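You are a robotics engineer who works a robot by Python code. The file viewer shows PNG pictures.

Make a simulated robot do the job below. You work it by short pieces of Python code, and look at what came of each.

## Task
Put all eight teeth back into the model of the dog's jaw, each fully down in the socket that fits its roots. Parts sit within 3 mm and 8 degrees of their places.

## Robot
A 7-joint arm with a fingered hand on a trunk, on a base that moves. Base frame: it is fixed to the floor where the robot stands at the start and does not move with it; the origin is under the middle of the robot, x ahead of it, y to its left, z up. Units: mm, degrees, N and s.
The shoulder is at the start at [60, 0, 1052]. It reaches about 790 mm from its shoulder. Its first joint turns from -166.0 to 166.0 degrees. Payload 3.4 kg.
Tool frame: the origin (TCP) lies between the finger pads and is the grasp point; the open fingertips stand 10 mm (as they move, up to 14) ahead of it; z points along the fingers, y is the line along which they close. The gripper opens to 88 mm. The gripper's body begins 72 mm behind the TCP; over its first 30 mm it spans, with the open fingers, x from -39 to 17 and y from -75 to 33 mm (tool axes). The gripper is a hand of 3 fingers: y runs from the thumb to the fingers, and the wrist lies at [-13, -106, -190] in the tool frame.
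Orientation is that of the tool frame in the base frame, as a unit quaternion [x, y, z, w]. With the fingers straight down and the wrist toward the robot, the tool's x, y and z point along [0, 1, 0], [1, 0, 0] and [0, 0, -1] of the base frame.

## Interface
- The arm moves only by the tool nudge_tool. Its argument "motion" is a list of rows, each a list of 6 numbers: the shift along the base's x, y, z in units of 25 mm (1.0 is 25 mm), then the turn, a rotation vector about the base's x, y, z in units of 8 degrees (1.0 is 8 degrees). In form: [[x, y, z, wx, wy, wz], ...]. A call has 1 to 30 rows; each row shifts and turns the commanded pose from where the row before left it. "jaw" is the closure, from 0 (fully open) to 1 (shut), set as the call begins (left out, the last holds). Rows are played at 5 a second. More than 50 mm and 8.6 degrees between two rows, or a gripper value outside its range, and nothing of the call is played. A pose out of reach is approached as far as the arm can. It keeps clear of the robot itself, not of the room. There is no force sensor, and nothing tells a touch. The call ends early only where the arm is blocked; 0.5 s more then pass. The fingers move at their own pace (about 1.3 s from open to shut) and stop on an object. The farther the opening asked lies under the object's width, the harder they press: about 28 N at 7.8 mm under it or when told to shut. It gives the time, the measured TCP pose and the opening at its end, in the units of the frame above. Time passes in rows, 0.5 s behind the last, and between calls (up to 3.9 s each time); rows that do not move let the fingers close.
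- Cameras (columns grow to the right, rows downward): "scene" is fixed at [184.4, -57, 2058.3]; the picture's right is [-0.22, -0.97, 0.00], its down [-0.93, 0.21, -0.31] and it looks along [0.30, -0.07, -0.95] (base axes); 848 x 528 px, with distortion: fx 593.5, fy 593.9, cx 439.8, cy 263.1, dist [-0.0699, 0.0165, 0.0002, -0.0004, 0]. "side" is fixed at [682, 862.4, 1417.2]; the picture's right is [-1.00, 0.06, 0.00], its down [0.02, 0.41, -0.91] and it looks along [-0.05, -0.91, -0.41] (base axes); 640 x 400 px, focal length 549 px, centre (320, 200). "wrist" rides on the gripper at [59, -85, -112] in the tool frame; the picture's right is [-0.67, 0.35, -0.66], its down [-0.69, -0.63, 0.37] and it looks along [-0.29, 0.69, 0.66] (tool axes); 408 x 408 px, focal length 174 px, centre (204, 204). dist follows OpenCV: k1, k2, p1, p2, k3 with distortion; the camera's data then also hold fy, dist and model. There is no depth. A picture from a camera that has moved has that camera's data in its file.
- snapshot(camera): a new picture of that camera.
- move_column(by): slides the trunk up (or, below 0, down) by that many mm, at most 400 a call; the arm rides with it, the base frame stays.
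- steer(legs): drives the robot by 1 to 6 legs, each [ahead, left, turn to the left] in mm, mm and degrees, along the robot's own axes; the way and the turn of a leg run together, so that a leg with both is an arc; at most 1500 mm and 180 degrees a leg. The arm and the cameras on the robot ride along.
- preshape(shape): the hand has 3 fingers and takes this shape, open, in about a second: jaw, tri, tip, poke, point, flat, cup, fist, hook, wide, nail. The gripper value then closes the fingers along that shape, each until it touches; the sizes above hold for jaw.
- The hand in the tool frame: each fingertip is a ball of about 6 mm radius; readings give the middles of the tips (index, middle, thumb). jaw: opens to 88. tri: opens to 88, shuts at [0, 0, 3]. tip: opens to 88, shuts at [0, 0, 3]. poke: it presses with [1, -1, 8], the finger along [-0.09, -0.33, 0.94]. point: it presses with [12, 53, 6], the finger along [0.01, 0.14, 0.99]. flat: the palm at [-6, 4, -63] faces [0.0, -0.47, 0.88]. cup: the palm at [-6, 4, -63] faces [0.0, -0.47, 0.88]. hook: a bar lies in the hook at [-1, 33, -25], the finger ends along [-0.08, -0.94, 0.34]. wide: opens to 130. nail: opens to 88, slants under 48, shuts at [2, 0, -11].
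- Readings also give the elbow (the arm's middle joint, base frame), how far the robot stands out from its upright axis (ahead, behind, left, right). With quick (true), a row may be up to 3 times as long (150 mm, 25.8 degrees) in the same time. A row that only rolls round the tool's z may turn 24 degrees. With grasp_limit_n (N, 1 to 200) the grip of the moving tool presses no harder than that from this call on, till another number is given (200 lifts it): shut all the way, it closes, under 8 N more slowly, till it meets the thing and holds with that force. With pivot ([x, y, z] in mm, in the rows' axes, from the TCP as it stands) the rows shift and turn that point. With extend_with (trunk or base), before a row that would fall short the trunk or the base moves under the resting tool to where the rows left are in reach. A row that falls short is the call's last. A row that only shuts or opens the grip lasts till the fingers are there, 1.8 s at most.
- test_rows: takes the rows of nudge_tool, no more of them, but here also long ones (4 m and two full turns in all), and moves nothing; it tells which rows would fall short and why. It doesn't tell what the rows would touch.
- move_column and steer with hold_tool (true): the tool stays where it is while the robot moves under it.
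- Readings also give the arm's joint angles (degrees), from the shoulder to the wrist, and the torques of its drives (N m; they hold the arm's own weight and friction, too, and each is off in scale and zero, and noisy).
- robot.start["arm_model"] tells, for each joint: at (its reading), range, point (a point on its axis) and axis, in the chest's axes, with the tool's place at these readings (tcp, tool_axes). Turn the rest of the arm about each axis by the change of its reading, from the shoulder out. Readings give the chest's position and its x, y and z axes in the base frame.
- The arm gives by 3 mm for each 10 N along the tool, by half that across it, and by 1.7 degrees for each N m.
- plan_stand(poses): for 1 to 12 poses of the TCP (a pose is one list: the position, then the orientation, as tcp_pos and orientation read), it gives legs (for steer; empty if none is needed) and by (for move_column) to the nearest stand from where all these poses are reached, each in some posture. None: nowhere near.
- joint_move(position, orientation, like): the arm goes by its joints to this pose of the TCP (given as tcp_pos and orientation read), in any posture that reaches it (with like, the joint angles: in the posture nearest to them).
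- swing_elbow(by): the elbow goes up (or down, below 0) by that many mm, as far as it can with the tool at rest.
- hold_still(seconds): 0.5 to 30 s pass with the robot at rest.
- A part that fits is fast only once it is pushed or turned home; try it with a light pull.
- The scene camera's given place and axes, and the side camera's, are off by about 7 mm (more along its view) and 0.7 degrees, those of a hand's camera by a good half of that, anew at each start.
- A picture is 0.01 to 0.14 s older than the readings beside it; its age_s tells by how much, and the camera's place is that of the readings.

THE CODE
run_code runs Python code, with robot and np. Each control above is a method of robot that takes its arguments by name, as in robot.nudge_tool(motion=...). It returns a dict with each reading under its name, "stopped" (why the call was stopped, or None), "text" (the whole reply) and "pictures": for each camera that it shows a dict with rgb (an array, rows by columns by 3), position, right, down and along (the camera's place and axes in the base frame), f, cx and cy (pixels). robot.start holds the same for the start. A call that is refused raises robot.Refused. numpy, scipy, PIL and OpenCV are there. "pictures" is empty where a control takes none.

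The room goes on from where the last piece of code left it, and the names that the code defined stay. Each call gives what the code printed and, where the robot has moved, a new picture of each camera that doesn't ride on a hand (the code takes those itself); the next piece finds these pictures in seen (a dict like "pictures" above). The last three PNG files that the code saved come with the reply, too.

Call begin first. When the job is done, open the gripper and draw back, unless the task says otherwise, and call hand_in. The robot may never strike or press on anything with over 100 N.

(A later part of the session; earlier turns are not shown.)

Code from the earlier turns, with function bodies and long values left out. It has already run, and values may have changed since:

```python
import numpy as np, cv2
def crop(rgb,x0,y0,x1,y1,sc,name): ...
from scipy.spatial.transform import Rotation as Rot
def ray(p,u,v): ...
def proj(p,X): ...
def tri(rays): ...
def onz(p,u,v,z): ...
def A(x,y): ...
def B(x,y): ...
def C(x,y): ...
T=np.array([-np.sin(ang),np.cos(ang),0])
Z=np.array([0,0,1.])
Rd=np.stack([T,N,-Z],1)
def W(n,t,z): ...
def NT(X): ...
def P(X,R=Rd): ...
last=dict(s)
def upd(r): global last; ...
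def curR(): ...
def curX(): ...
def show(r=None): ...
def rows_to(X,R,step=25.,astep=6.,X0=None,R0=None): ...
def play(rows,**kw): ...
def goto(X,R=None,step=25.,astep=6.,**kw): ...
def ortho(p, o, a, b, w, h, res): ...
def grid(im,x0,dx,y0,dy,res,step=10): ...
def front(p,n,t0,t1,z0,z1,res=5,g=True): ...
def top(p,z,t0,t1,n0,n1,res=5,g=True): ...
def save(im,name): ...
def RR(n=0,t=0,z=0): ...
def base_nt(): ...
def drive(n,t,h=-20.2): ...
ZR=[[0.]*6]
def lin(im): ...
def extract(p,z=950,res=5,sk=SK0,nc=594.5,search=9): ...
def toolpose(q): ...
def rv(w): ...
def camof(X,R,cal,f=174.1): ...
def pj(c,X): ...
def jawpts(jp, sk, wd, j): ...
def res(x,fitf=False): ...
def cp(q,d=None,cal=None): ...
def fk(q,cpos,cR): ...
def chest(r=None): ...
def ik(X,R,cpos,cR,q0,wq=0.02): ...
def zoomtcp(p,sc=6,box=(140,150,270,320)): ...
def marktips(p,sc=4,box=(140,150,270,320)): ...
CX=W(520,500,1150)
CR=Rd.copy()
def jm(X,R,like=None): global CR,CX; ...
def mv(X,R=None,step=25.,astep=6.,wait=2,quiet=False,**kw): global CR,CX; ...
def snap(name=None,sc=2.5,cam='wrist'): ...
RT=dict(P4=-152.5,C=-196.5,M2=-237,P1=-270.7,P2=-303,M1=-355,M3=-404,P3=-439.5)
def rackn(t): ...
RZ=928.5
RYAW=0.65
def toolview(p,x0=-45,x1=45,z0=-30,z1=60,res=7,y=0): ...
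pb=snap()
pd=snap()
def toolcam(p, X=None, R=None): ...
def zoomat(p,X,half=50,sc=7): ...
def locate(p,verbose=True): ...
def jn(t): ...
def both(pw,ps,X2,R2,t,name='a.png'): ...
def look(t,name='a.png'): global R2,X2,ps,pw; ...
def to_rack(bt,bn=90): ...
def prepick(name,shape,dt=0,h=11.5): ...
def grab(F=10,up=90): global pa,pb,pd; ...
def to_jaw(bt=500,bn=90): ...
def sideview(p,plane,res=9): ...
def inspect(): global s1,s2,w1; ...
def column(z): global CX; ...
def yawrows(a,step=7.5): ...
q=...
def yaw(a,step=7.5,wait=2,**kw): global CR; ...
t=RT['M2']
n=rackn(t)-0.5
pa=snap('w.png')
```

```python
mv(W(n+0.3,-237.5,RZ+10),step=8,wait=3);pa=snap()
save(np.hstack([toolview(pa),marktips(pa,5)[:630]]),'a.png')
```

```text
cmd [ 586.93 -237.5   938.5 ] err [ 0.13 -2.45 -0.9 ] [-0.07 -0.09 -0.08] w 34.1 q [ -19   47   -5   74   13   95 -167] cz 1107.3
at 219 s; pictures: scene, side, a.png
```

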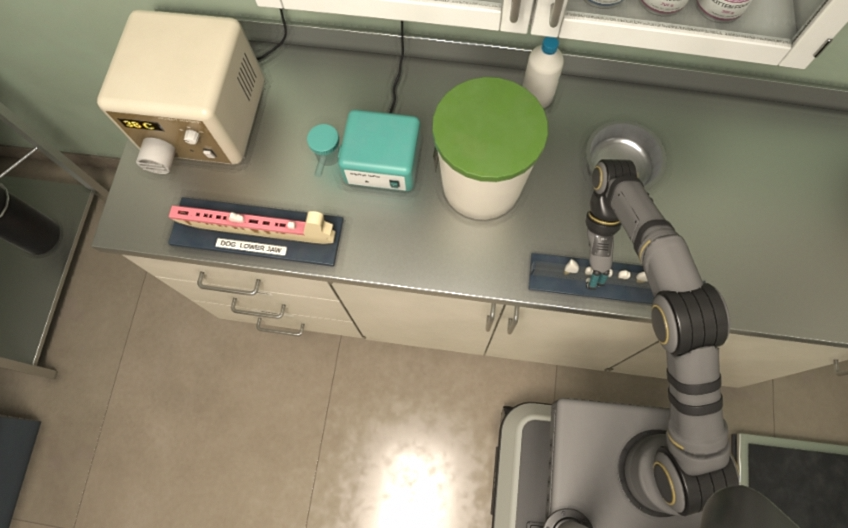

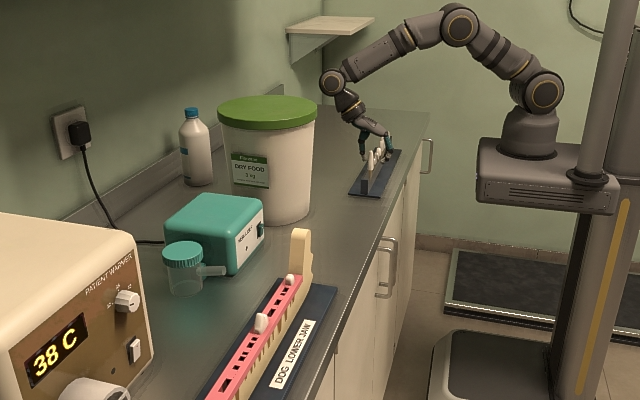

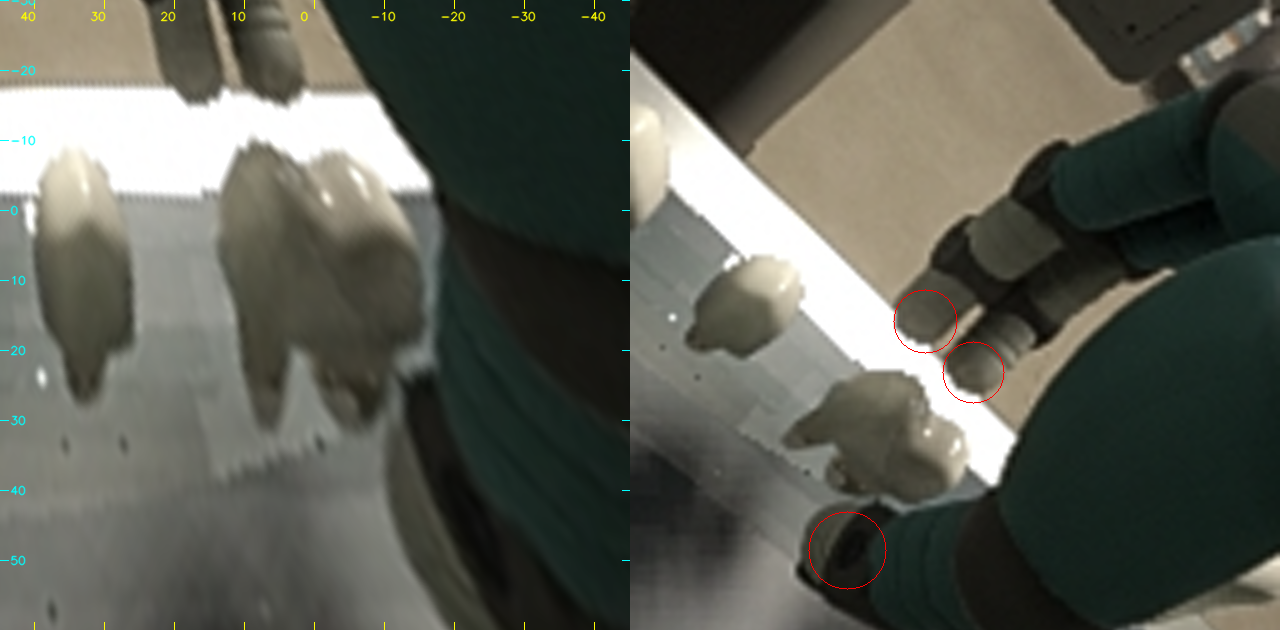

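```python
mv(CX+W(0,0.8,0.3),wait=1)
def grab(F=7,up=90):
    global pa,pb,pd
    pa=snap()
    r=mv(CX,jaw=1.0,grasp_limit_n=F,wait=1)
    for i in range(8):
        w0=r['grip_width'];r=mv(CX,wait=1,quiet=True)
        if r['grip_width']<12 and abs(r['grip_width']-w0)<1.2:break
    pb=snap();print(r['fingertips'],r['grip_width'],r['clock'])
    X1=CX+W(0,0,15);X2_=CX+W(0,0,up)
    r=play(rows_to(X1,CR,5,6,CX,CR)+rows_to(X2_,CR,15,6,X1,CR));globals()['CX']=X2_
    pd=snap();print(r['fingertips'],r['grip_width'],r['clock'])
    save(np.hstack([toolview(q,-35,35) for q in (pa,pb,pd)]),'a.png')
grab(7,100)
yaw(-180,step=8.2,wait=0);pe=snap();print(last['clock'],last['fingertips'])
save(np.hstack([toolview(q,-27,27) for q in (pa,pb,pd,pe)]),'a.png')
```

```text
cmd [ 586.93 -236.7   938.8 ] err [ 0.47 -1.84 -0.6 ] [-0.07 -0.09 -0.08] w 34.1 q [ -19   47   -5   74   13   95 -167] cz 1107.3
cmd [ 586.93 -236.7   938.8 ] err [ 0.09 -1.98 -0.5 ] [-0.07 -0.09 -0.08] w 9.4 q [ -19   47   -5   74   13   95 -167] cz 1107.3
[[6.8, 9.7, 2.7], [-8.7, 9.4, 3.4], [-0.4, -11.4, 2.2]] 8.5 222.6
[[6.8, 9.7, 2.7], [-8.7, 9.4, 3.4], [-0.4, -11.4, 2.2]] 8.5 225.0
yaw err [ 1.3  -1.22  0.6 ] [-0.2  -0.28  0.17] [-11  -5  13 128 -32  26  50] 8.5 1106.8
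230.0 [[6.8, 9.7, 2.7], [-8.7, 9.4, 3.4], [-0.4, -11.4, 2.2]]
at 230 s; pictures: scene, side, a.png
```

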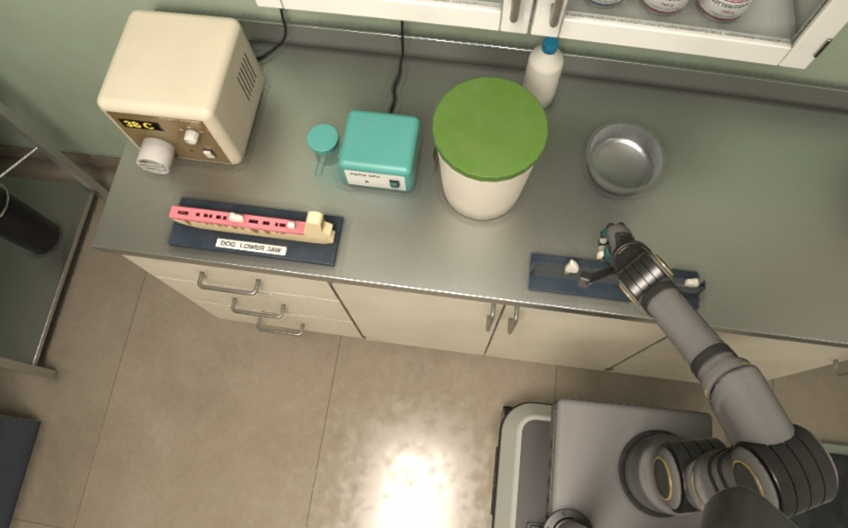

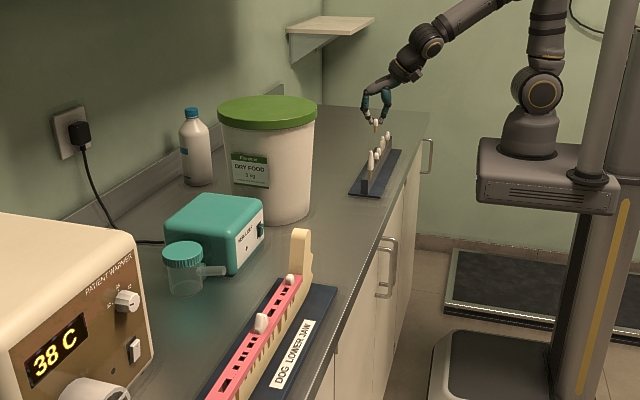

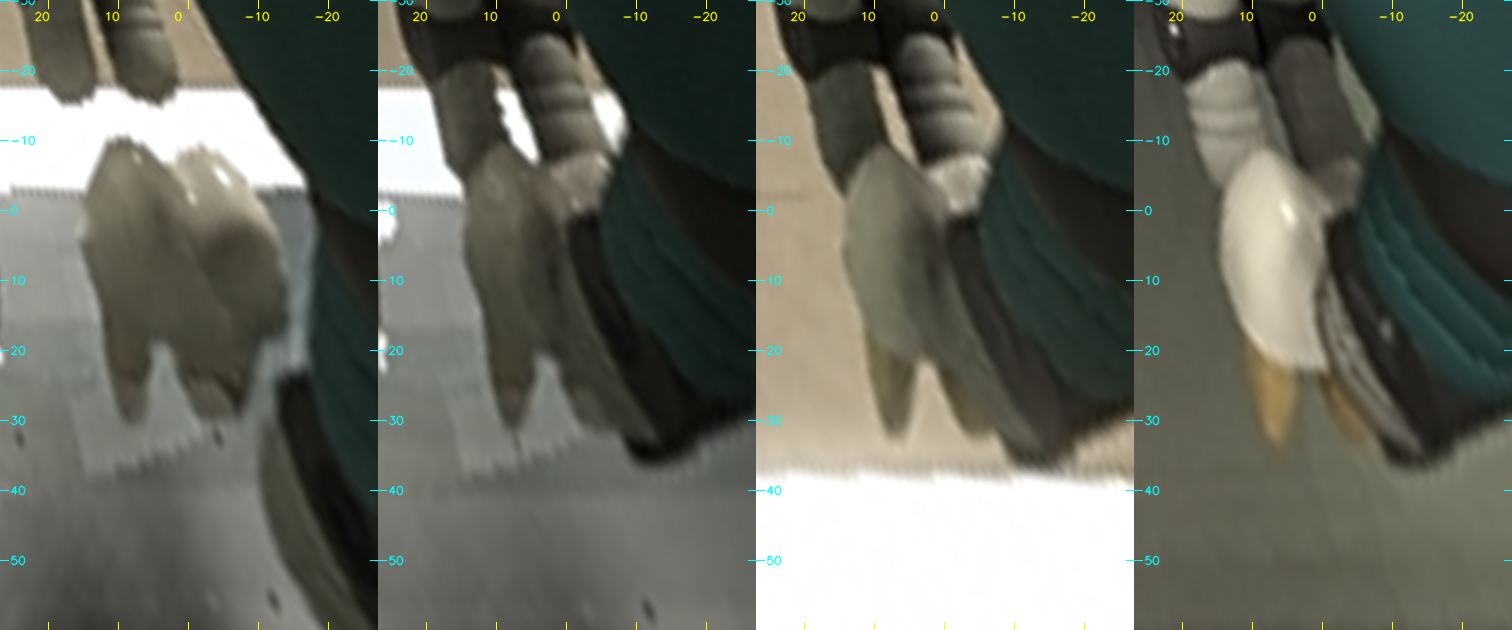

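```python
def carry(bt,X):
    mv(W(585,CX@T,1130+(last['chest position'][2]-992)*0.7),Rd,step=40,wait=0,quiet=True) if last['chest position'][2]>1040 else mv(W(540,CX@T,1100),Rd,step=35,wait=0,quiet=True)
    if last['chest position'][2]>1040:column(992)
    drive(90,bt)
    jm(X,RR(z=0.3))
carry(420,W(598.6,393.8,1045));print(last['clock'])
mv(W(598.6,393.8,988),step=12,wait=3);look(394)
```

```text
base (array([ 88.48, 455.15]), -18.4)
240.6
cmd [598.6 393.8 988. ] err [-1.3   1.03 -1.  ] [ 0.16  0.03 -0.21] w 9.0 q [ -2   4 -16 106  15  35 -21] cz 993.7
socks [3, 4, 5, 8, 9, 10, 11] corr [ 1.17 -0.27  1.33] [0.07 0.   0.06] rms 0.74 true [599.59 393.96 988.52] true-cmd [0.99 0.16 0.52] [ 0.19 -0.1  -0.13]
tips [[6.8, 9.7, 2.7], [-8.7, 9.4, 3.4], [-0.4, -11.4, 2.2]] tq [-0.47, -7.2, 0.14, -5.18, 0.09, -0.39, 0.04]
at 242 s; pictures: scene, side, a.png
```

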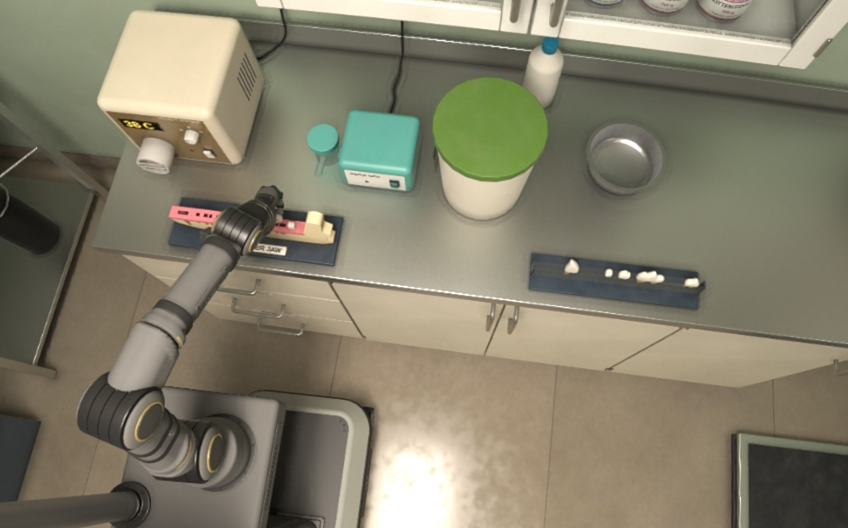

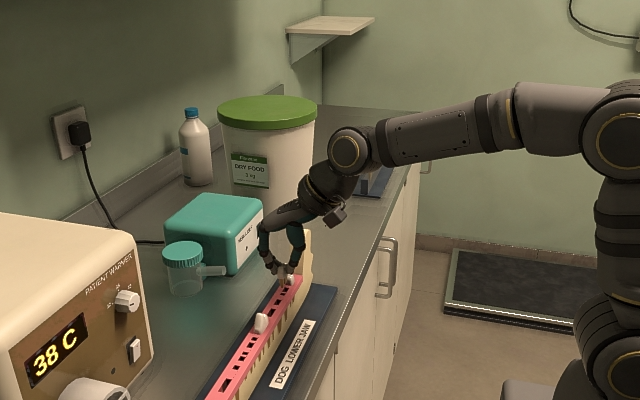

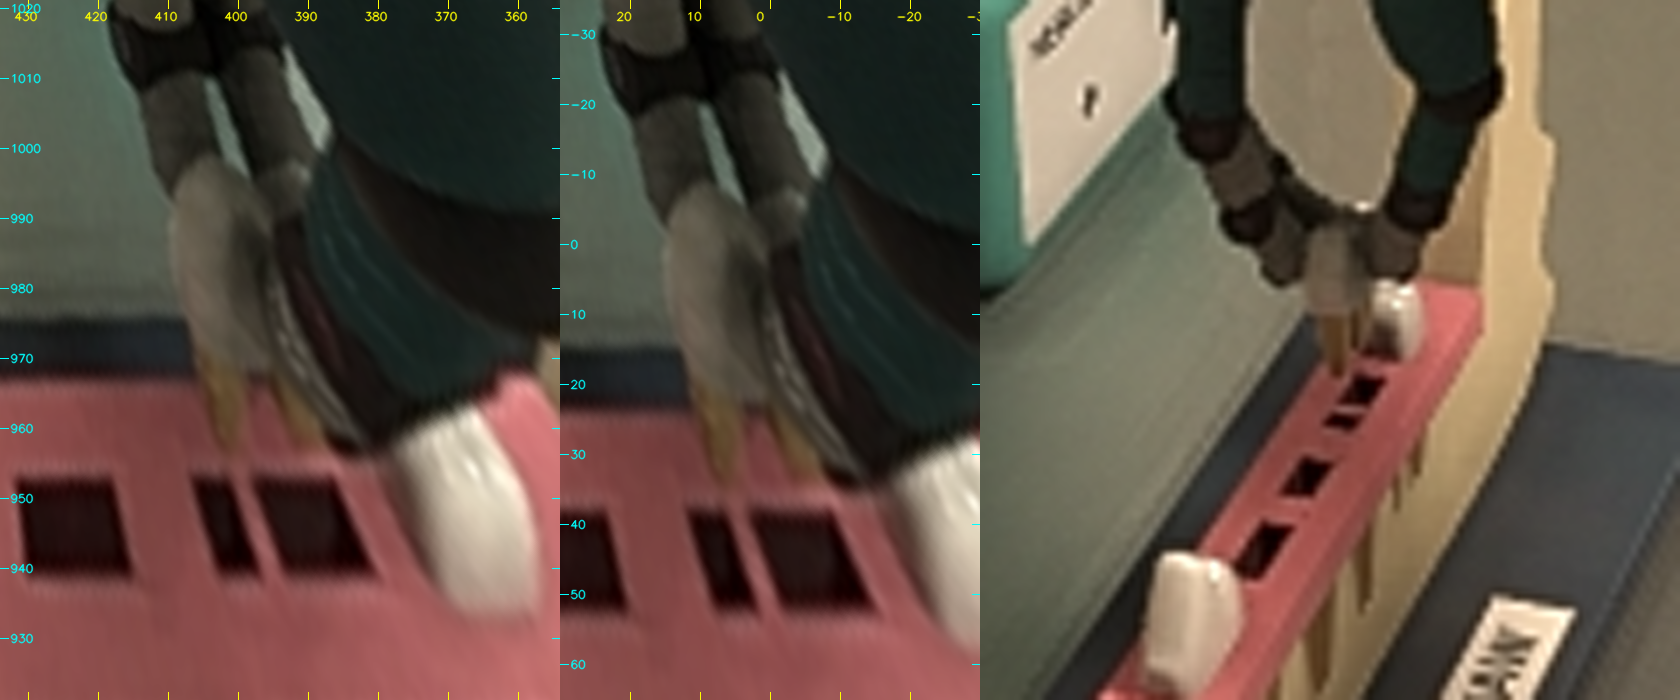

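```python
mv(W(598.5,393.9,973),step=2.5,wait=2);look(394)
```

```text
cmd [598.5 393.9 973. ] err [0.24 0.5  1.7 ] [ 0.16  0.03 -0.21] w 9.0 q [ -2   4 -16 108  16  32 -23] cz 993.7
socks [3, 4, 5, 8, 9] corr [ 0.98 -0.57  0.05] [0.02 0.01 0.06] rms 0.64 true [599.93 394.29 974.43] true-cmd [1.43 0.39 1.43] [ 0.13 -0.09 -0.17]
tips [[6.8, 9.7, 2.7], [-8.7, 9.4, 3.4], [-0.4, -11.4, 2.2]] tq [-0.36, -6.7, 0.11, -5.13, 0.12, -0.41, 0.01]
at 244 s; pictures: scene, side, a.png
```

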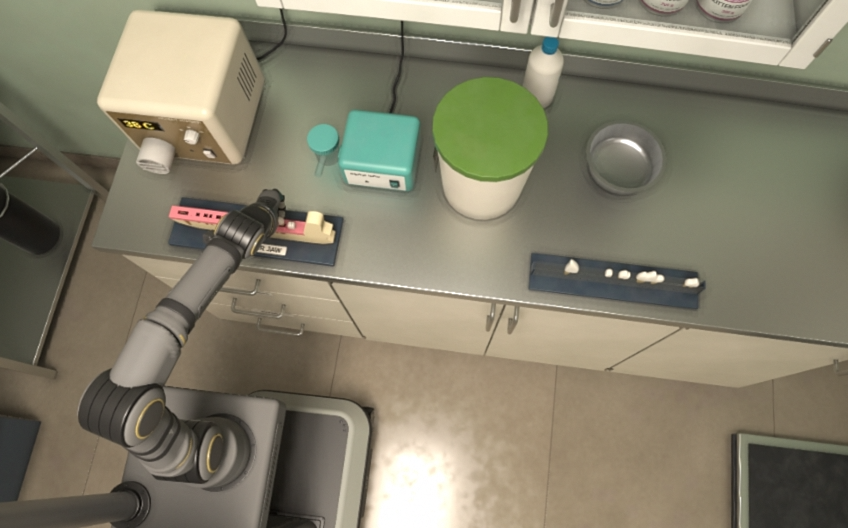

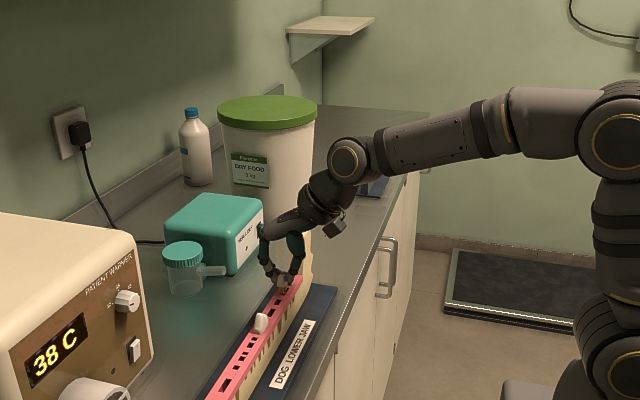

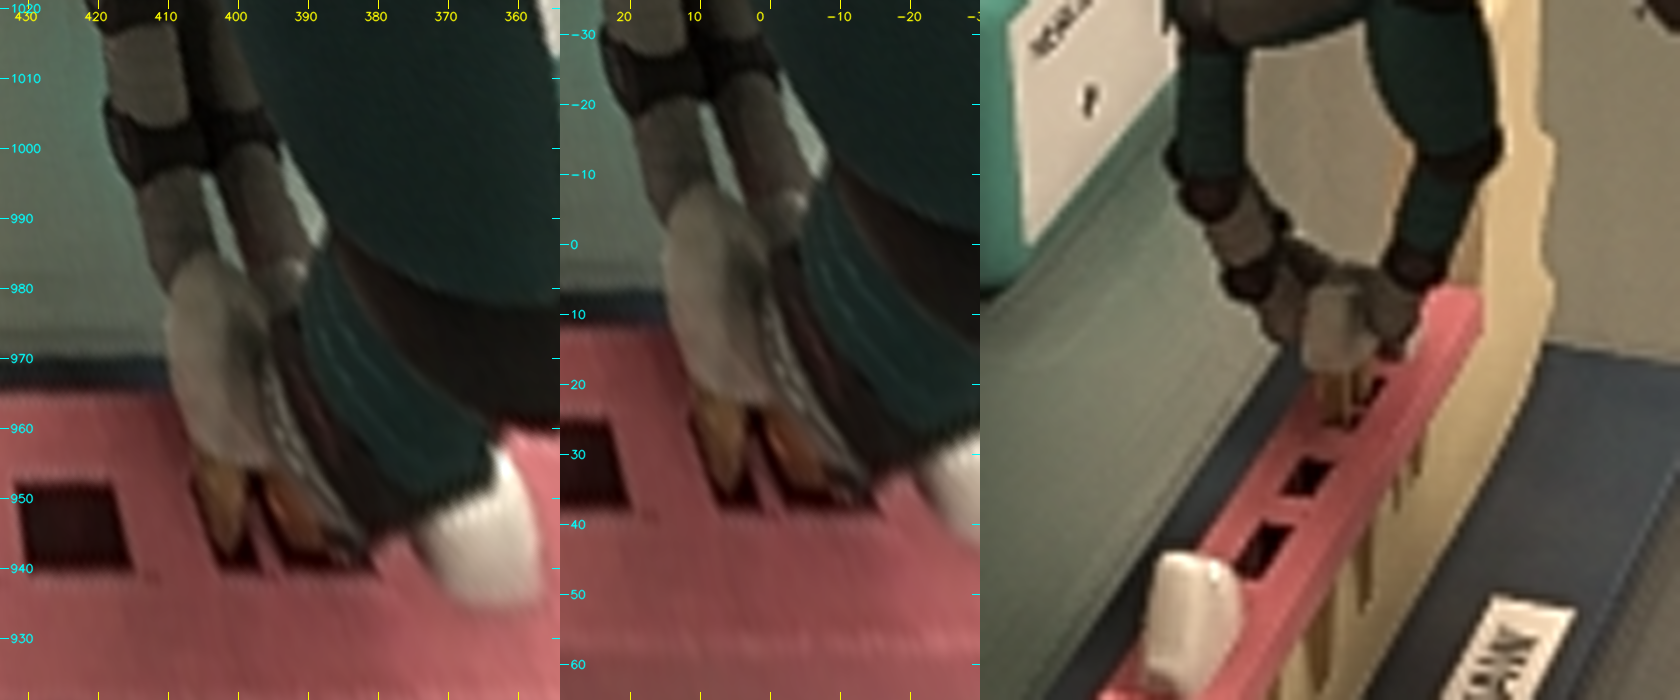

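```python
mv(W(597.8,393.6,964),step=2.5,wait=2);look(394,'a.png')
mv(W(597.8,393.6,956),step=2,wait=2);look(394,'b.png')
```

```text
cmd [597.8 393.6 964. ] err [-0.79  0.59  0.9 ] [ 0.09 -0.07 -0.21] w 9.0 q [ -2   5 -16 110  17  30 -24] cz 993.8
socks [3, 4, 5, 8] corr [ 0.78 -0.73 -0.24] [-0.02  0.   -0.  ] rms 0.58 true [598.1  394.27 965.34] true-cmd [0.3  0.67 1.34] [ 0.05 -0.1  -0.2 ]
tips [[6.8, 9.7, 2.7], [-8.7, 9.4, 3.4], [-0.4, -11.4, 2.2]] tq [-0.48, -6.86, 0.24, -4.67, 0.1, -0.32, 0.03]
cmd [597.8 393.6 956. ] err [-0.7  -0.23  0.8 ] [ 0.16  0.03 -0.21] w 9.1 q [ -2   5 -16 110  18  29 -25] cz 993.8
socks [3, 4, 5, 8] corr [0.76 0.24 0.2 ] [0.06 0.01 0.06] rms 0.62 true [598.82 393.51 957.15] true-cmd [ 1.02 -0.09  1.15] [ 0.18 -0.04 -0.14]
tips [[6.8, 9.7, 2.7], [-8.7, 9.4, 3.4], [-0.4, -11.4, 2.2]] tq [-0.39, -6.06, 0.17, -4.31, 0.09, -0.27, 0.0]
at 247 s; pictures: scene, side, a.png, b.png
```

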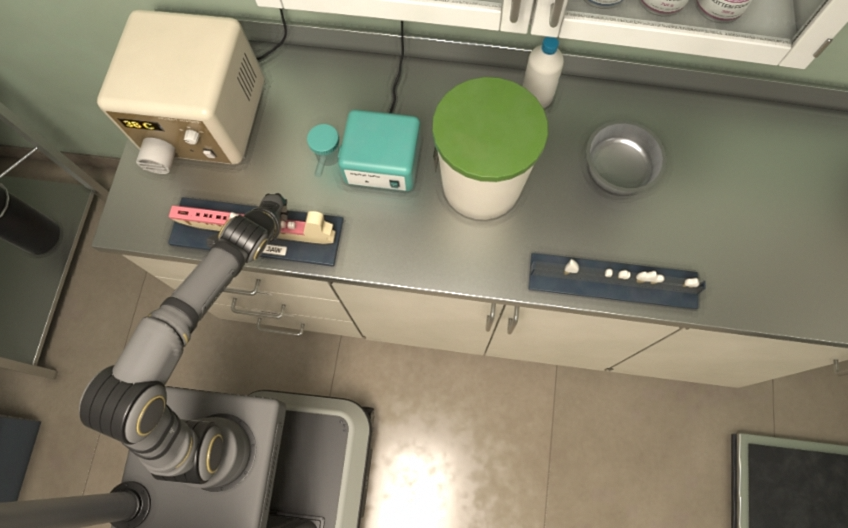

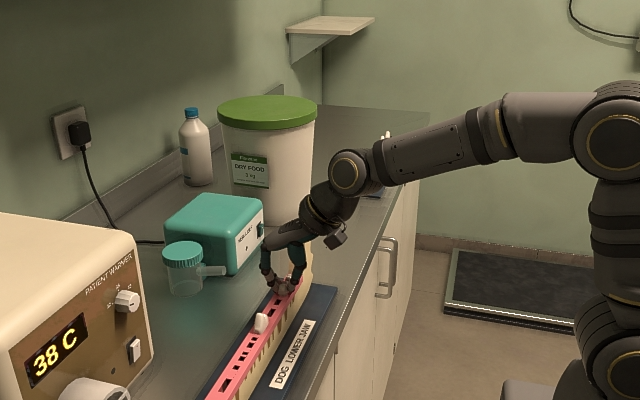

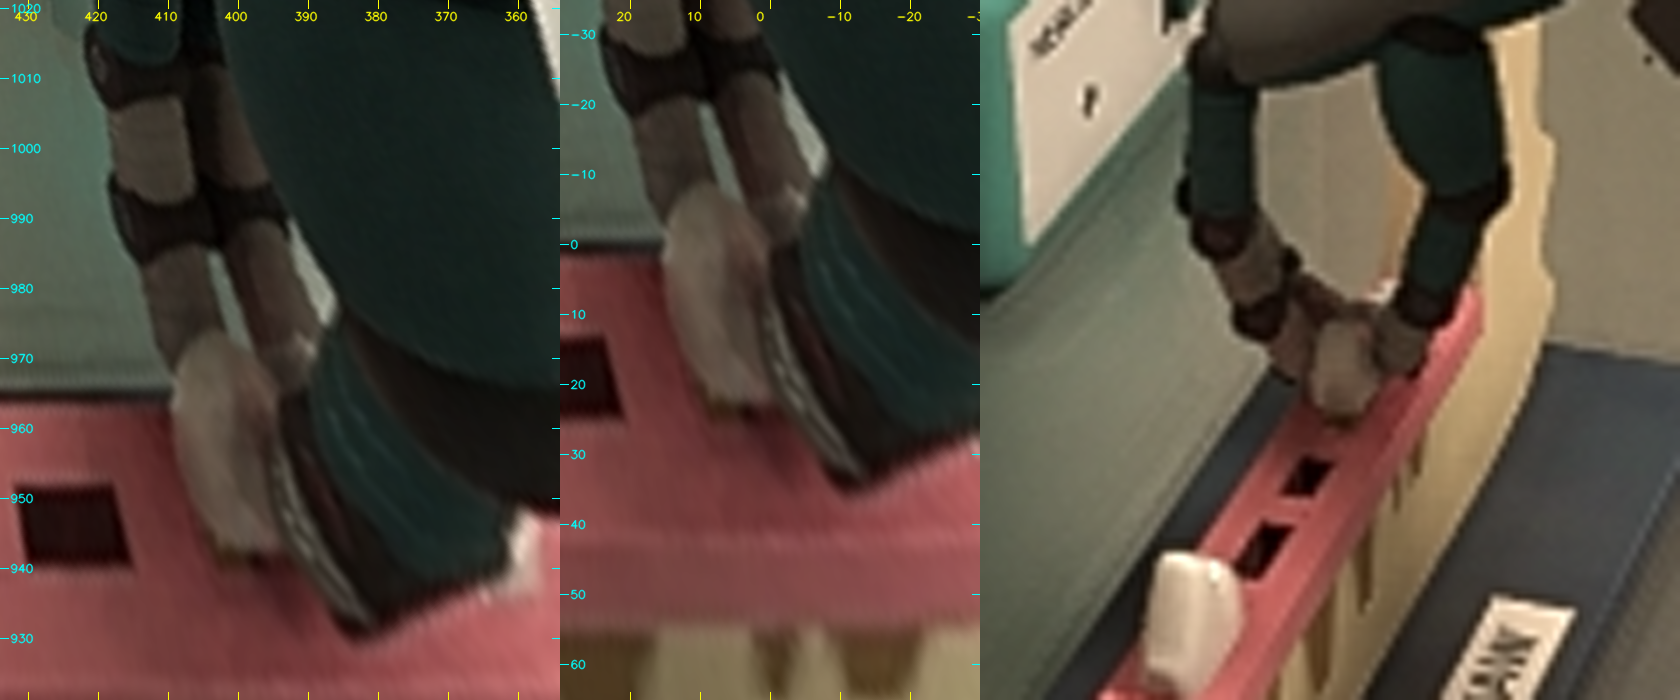

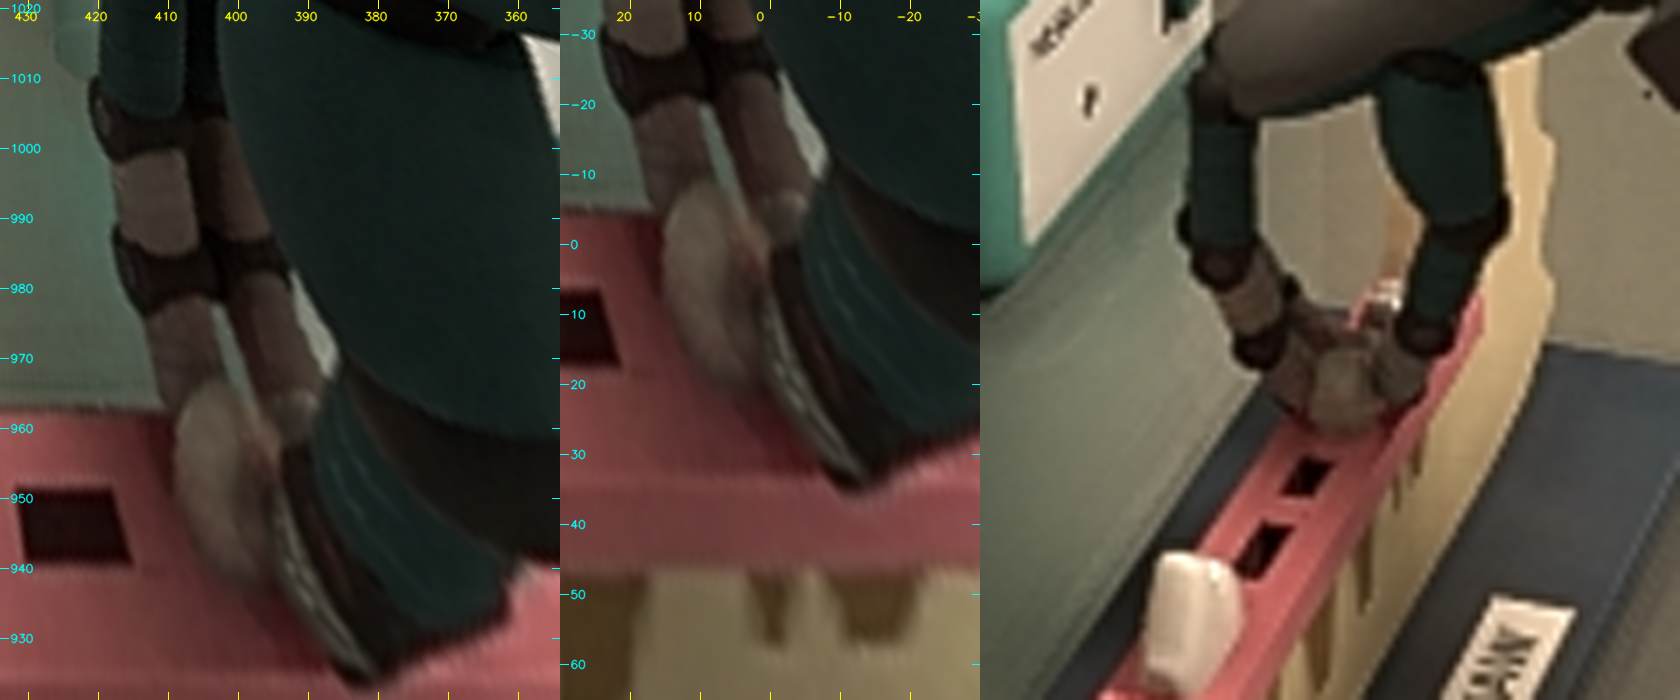

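```python
mv(W(597.8,393.6,955),step=1,wait=2)
def release_inspect(t,name='b.png'):
    mv(CX,jaw=0.62,wait=4,quiet=True)
    mv(CX+W(0,0,45),step=8,wait=1,quiet=True)
    mv(W(625,max(t-10,390),1015),RR(-15,0,20),wait=3,quiet=True);look(t,name)
release_inspect(390)
to_rack(-350)
pa=prepick('M1','tri',dt=0,h=10)
save(np.hstack([toolview(pa),marktips(pa,5)[:630]]),'a.png')
```

```text
cmd [597.8 393.6 955. ] err [-0.93 -0.2   1.7 ] [ 0.09 -0.07 -0.21] w 9.1 q [ -2   5 -16 110  18  29 -25] cz 993.8
socks [1, 2, 3, 4, 5, 8, 9] corr [ 1.35 -0.2   0.5 ] [0.12 0.02 0.07] rms 0.64 true [ 627.39  390.04 1015.68] true-cmd [2.39 0.04 0.68] [0.08 0.23 0.03]
tips [[6.8, 23.4, 2.5], [-7.6, 23.3, 3.2], [-0.1, -22.5, 2.1]] tq [-0.48, -7.91, 0.11, -4.88, 0.14, -0.48, 0.07]
base (array([  92.51, -360.32]), -17.7)
cmd [ 588.89 -355.    995.  ] err [3.11 0.83 0.4 ] [-0.13 -0.19 -0.24] w 34.4 q [ -2  -1  -6 110   3  34  -5] cz 992.2
cmd [ 588.89 -355.    938.5 ] err [ 0.1   1.22 -0.3 ] [-0.13 -0.19 -0.24] w 34.4 q [ -2   2  -6 117   4  23  -6] cz 992.2
at 265 s; pictures: scene, side, b.png, a.png
```

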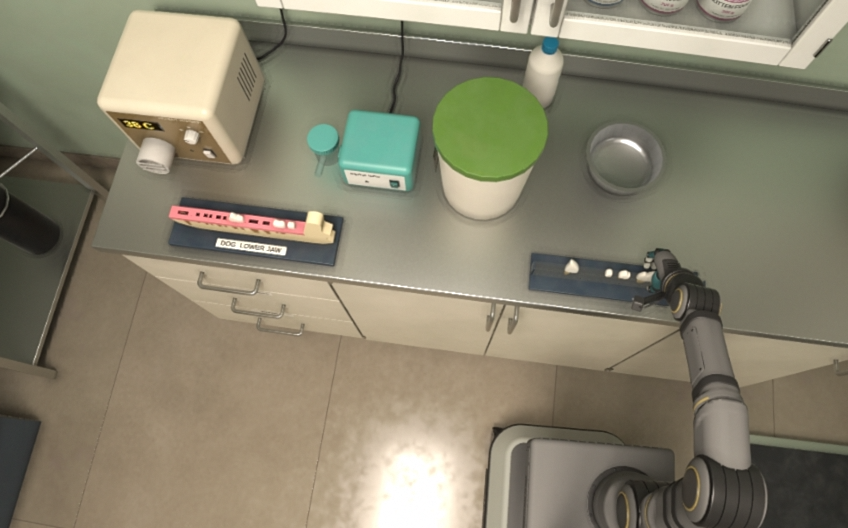

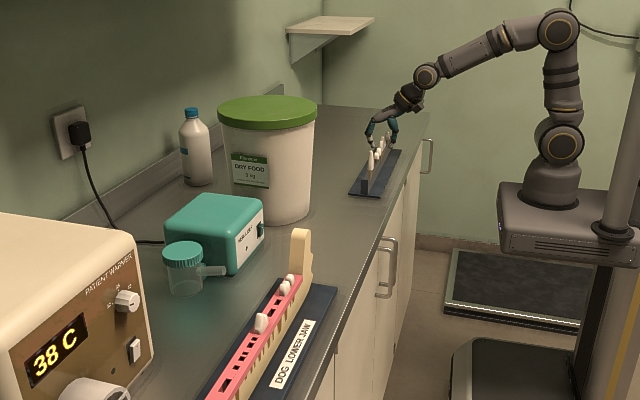

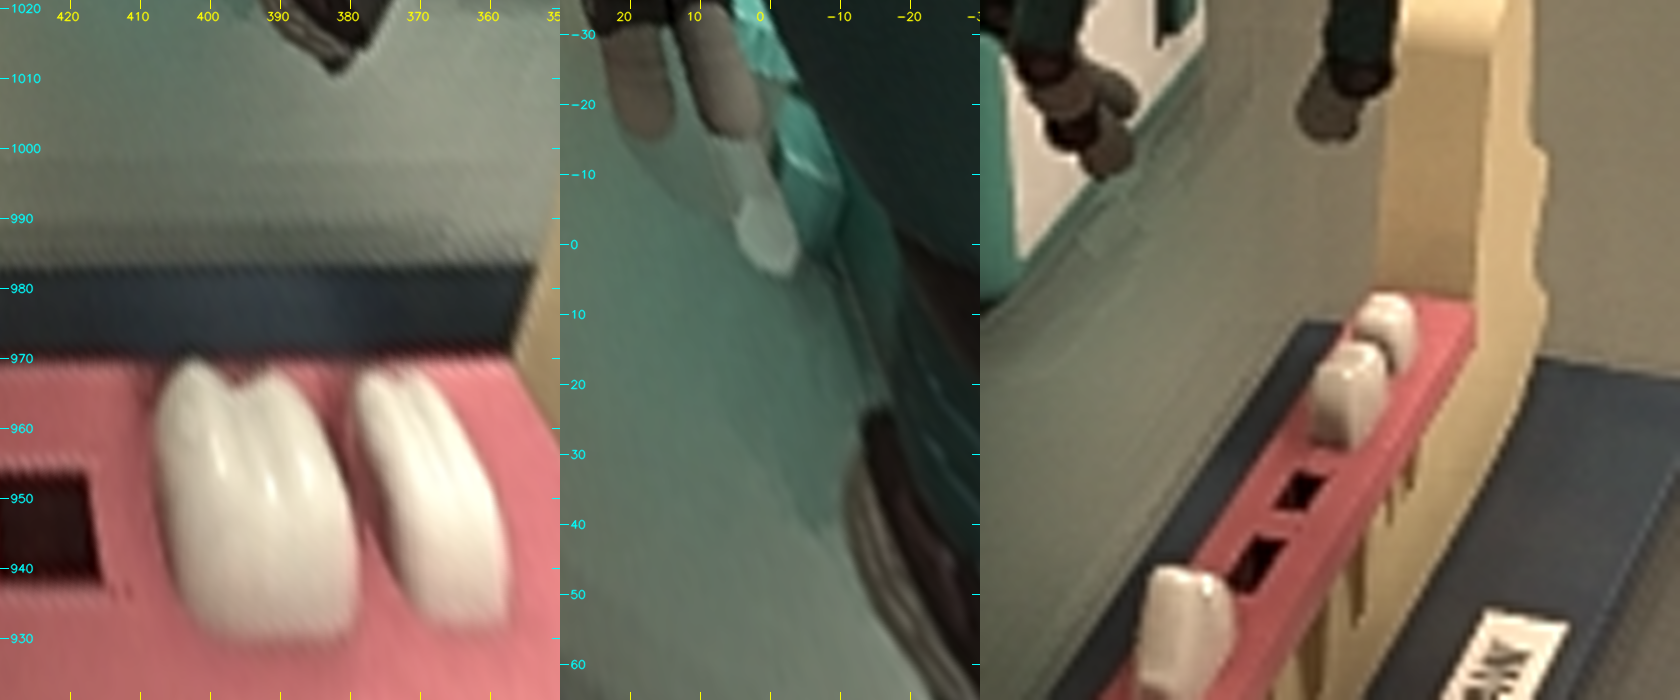

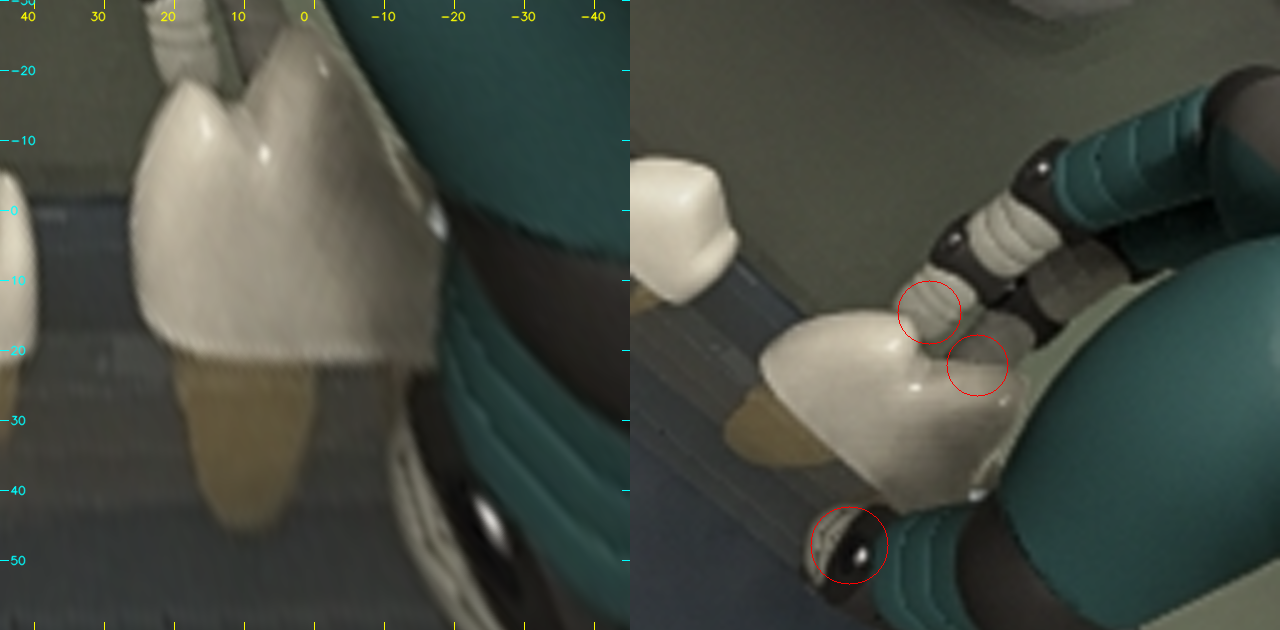

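```python
mv(CX+W(-0.9,0,0.8),wait=1)
grab(9,100)
carry(440,W(598.6,438.5,1055));print(last['clock'])
mv(W(598.6,438.5,1002),step=12,wait=3);look(438,'b.png')
```

```text
cmd [ 587.99 -355.    939.3 ] err [0.75 1.02 0.  ] [-0.13 -0.19 -0.24] w 34.4 q [ -2   2  -6 117   5  23  -7] cz 992.2
cmd [ 587.99 -355.    939.3 ] err [ 1.64  0.92 -0.7 ] [-0.2  -0.28 -0.24] w 9.7 q [ -2   2  -6 117   4  23  -6] cz 992.9
[[7.3, 8.3, 3.7], [-7.8, 7.9, 3.3], [0.1, -11.7, 2.2]] 9.5 267.9
[[7.3, 8.3, 3.7], [-7.8, 7.9, 3.3], [0.1, -11.7, 2.2]] 9.5 270.4
base (array([ 96.19, 443.17]), -21.3)
278.1
cmd [ 598.6  438.5 1002. ] err [-0.82 -0.66  0.1 ] [ 0.    0.   -0.05] w 9.4 q [ -3  -1  -4 109   3  36  -4] cz 993.0
socks [1, 2, 3, 4, 5, 9] corr [ 0.53 -0.62  0.02] [ 0.04  0.   -0.04] rms 0.33 true [ 598.77  438.11 1002.51] true-cmd [ 0.17 -0.39  0.51] [ 0.05 -0.02 -0.13]
tips [[7.3, 8.3, 3.7], [-7.8, 7.9, 3.3], [0.1, -11.7, 2.2]] tq [-0.35, -6.37, 0.37, -5.28, 0.03, -0.45, 0.03]
at 280 s; pictures: scene, side, a.png, b.png
```

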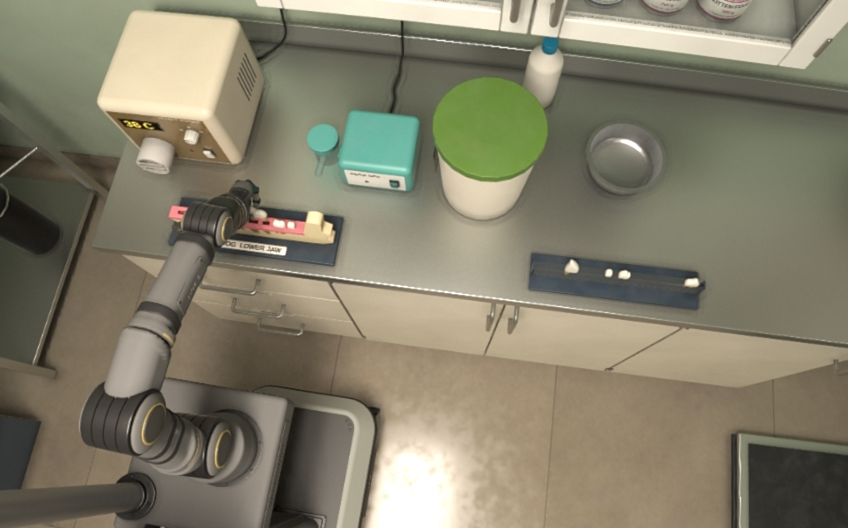

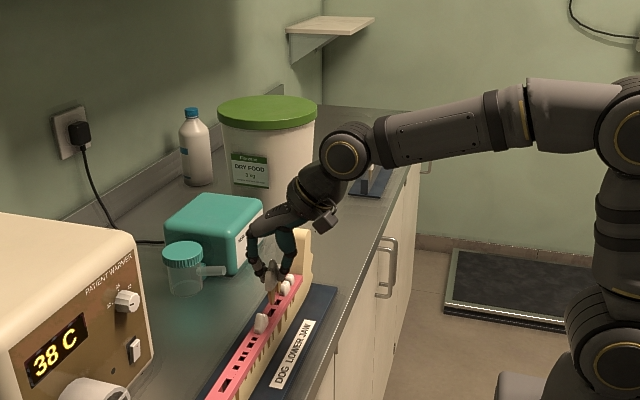

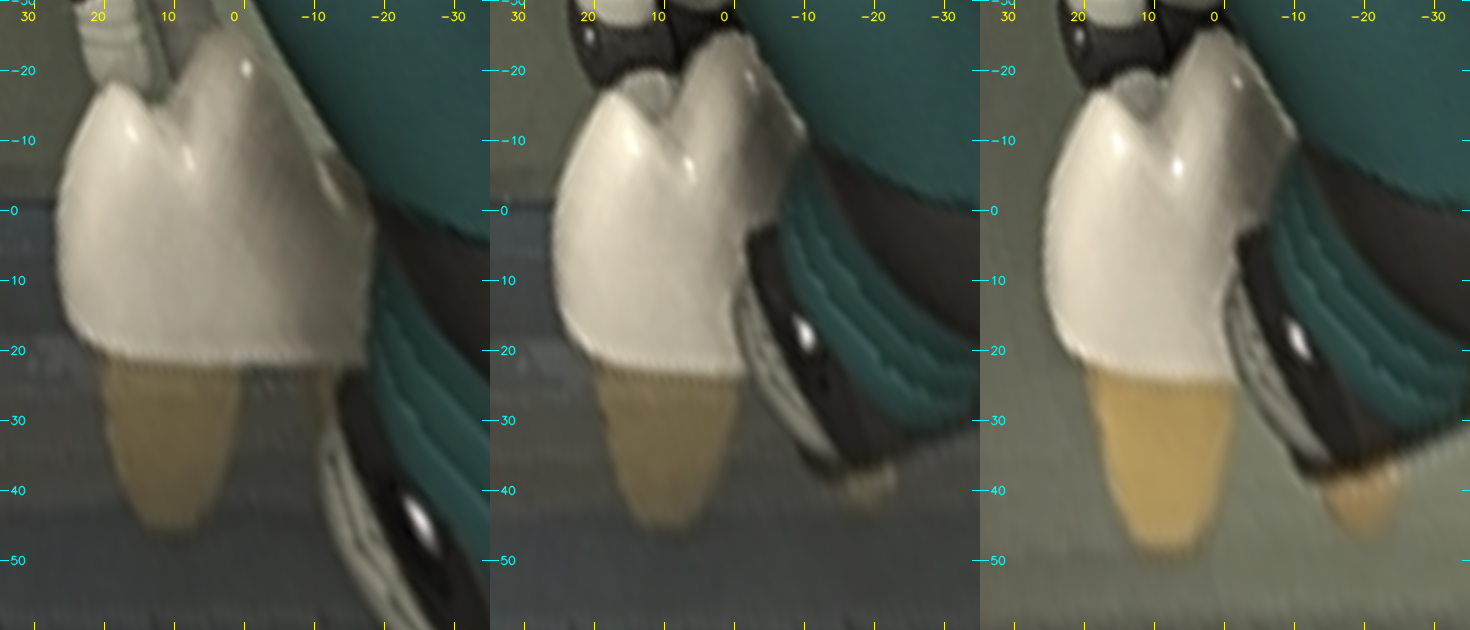

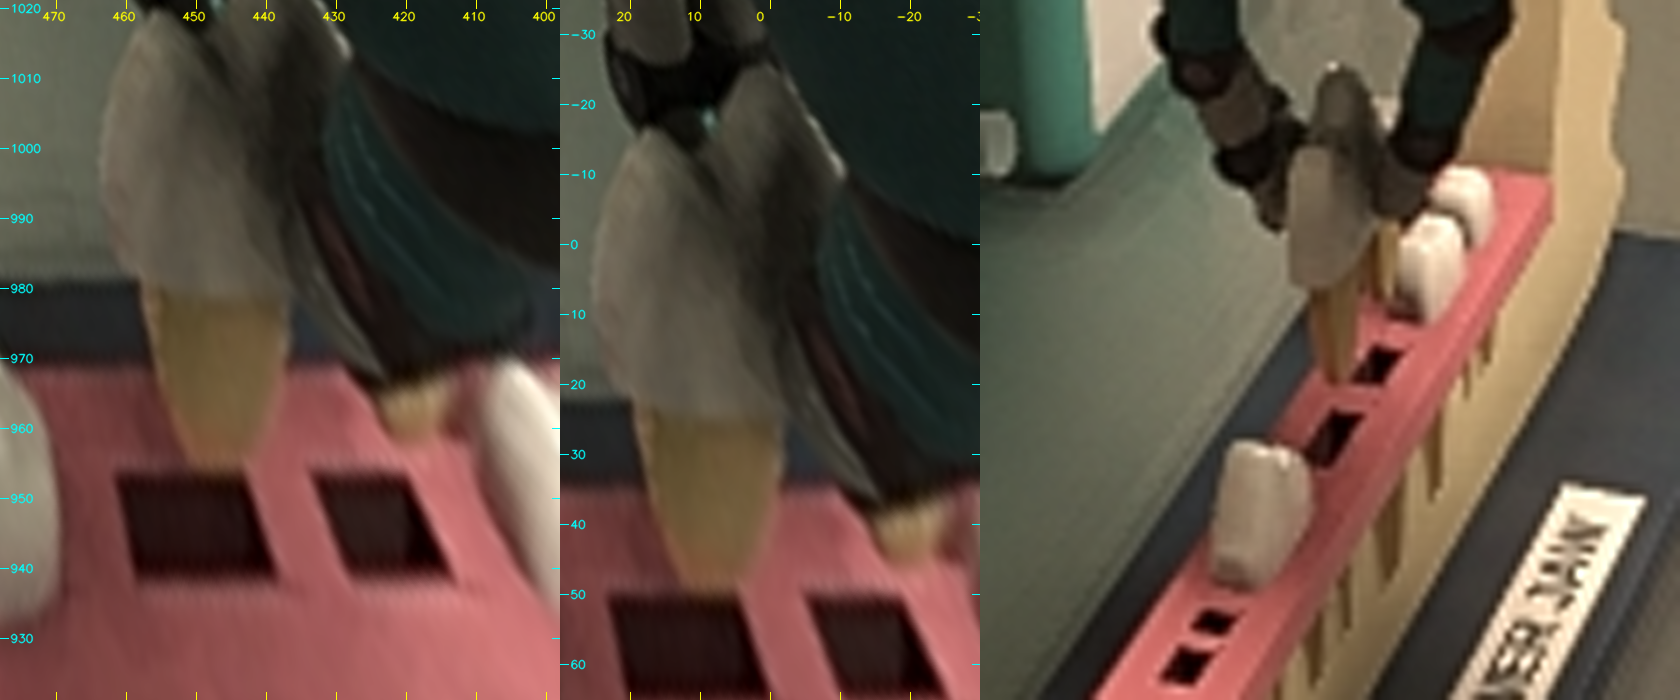

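```python
mv(W(599.4,440.7,993),step=3,wait=2);look(438,'a.png')
```

```text
cmd [599.4 440.7 993. ] err [ 0.49 -0.48 -0.9 ] [ 0.    0.   -0.05] w 8.5 q [ -3   0  -4 110   3  34  -4] cz 993.0
socks [1, 2, 3, 4, 5] corr [0.11 0.41 0.32] [0.07 0.01 0.03] rms 0.26 true [600.63 440.34 992.79] true-cmd [ 1.23 -0.36 -0.21] [ 0.11  0.04 -0.07]
tips [[7.3, 8.3, 3.7], [-7.4, 8.2, 3.4], [0.1, -11.7, 2.2]] tq [-0.22, -6.95, 0.26, -4.99, 0.07, -0.57, 0.01]
at 281 s; pictures: scene, side, a.png
```

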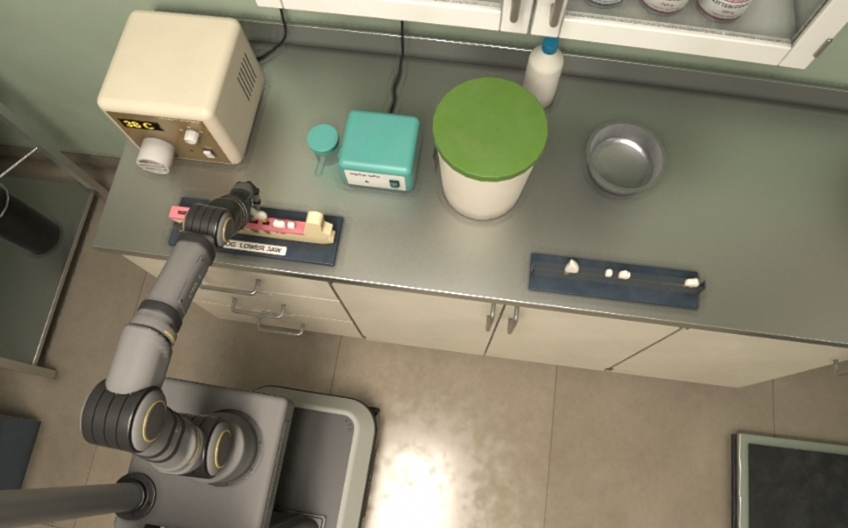

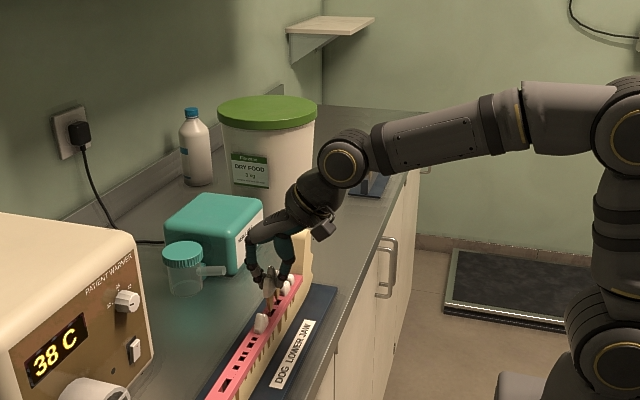

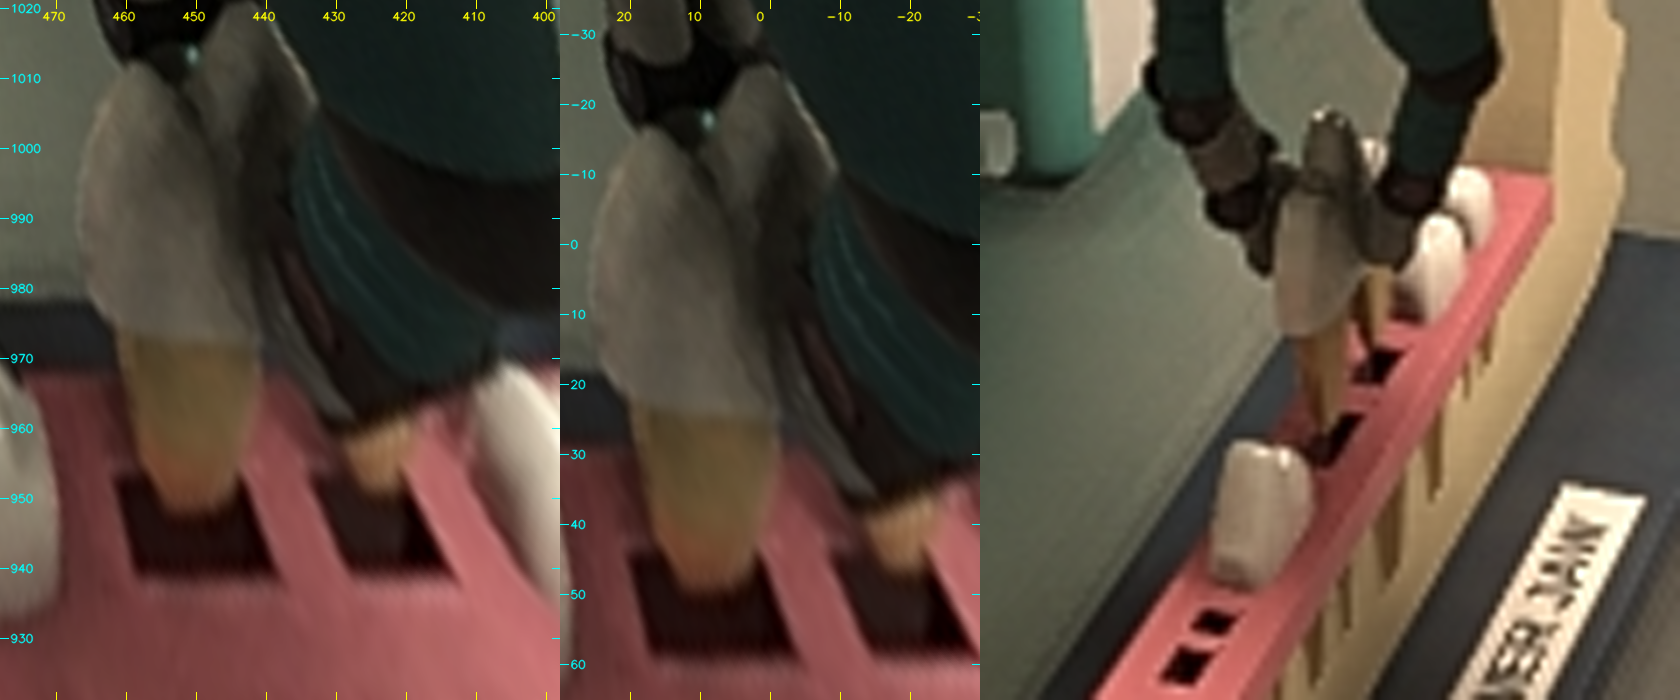

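```python
mv(W(598.3,440.6,983),step=2.5,wait=2);look(438,'a.png')
```

```text
cmd [598.3 440.6 983. ] err [-0.59  0.63  0.4 ] [ 0.    0.   -0.05] w 8.5 q [ -3   0  -4 111   3  32  -4] cz 993.0
socks [1, 2, 3, 4, 5] corr [ 1.42 -0.84  0.16] [ 0.03 -0.   -0.03] rms 0.40 true [599.32 440.88 983.79] true-cmd [1.02 0.28 0.79] [ 0.05  0.03 -0.11]
tips [[7.3, 8.3, 3.7], [-7.4, 8.2, 3.4], [0.1, -11.7, 2.2]] tq [-0.19, -6.14, 0.17, -5.5, 0.1, -0.55, 0.01]
at 283 s; pictures: scene, side, a.png
```

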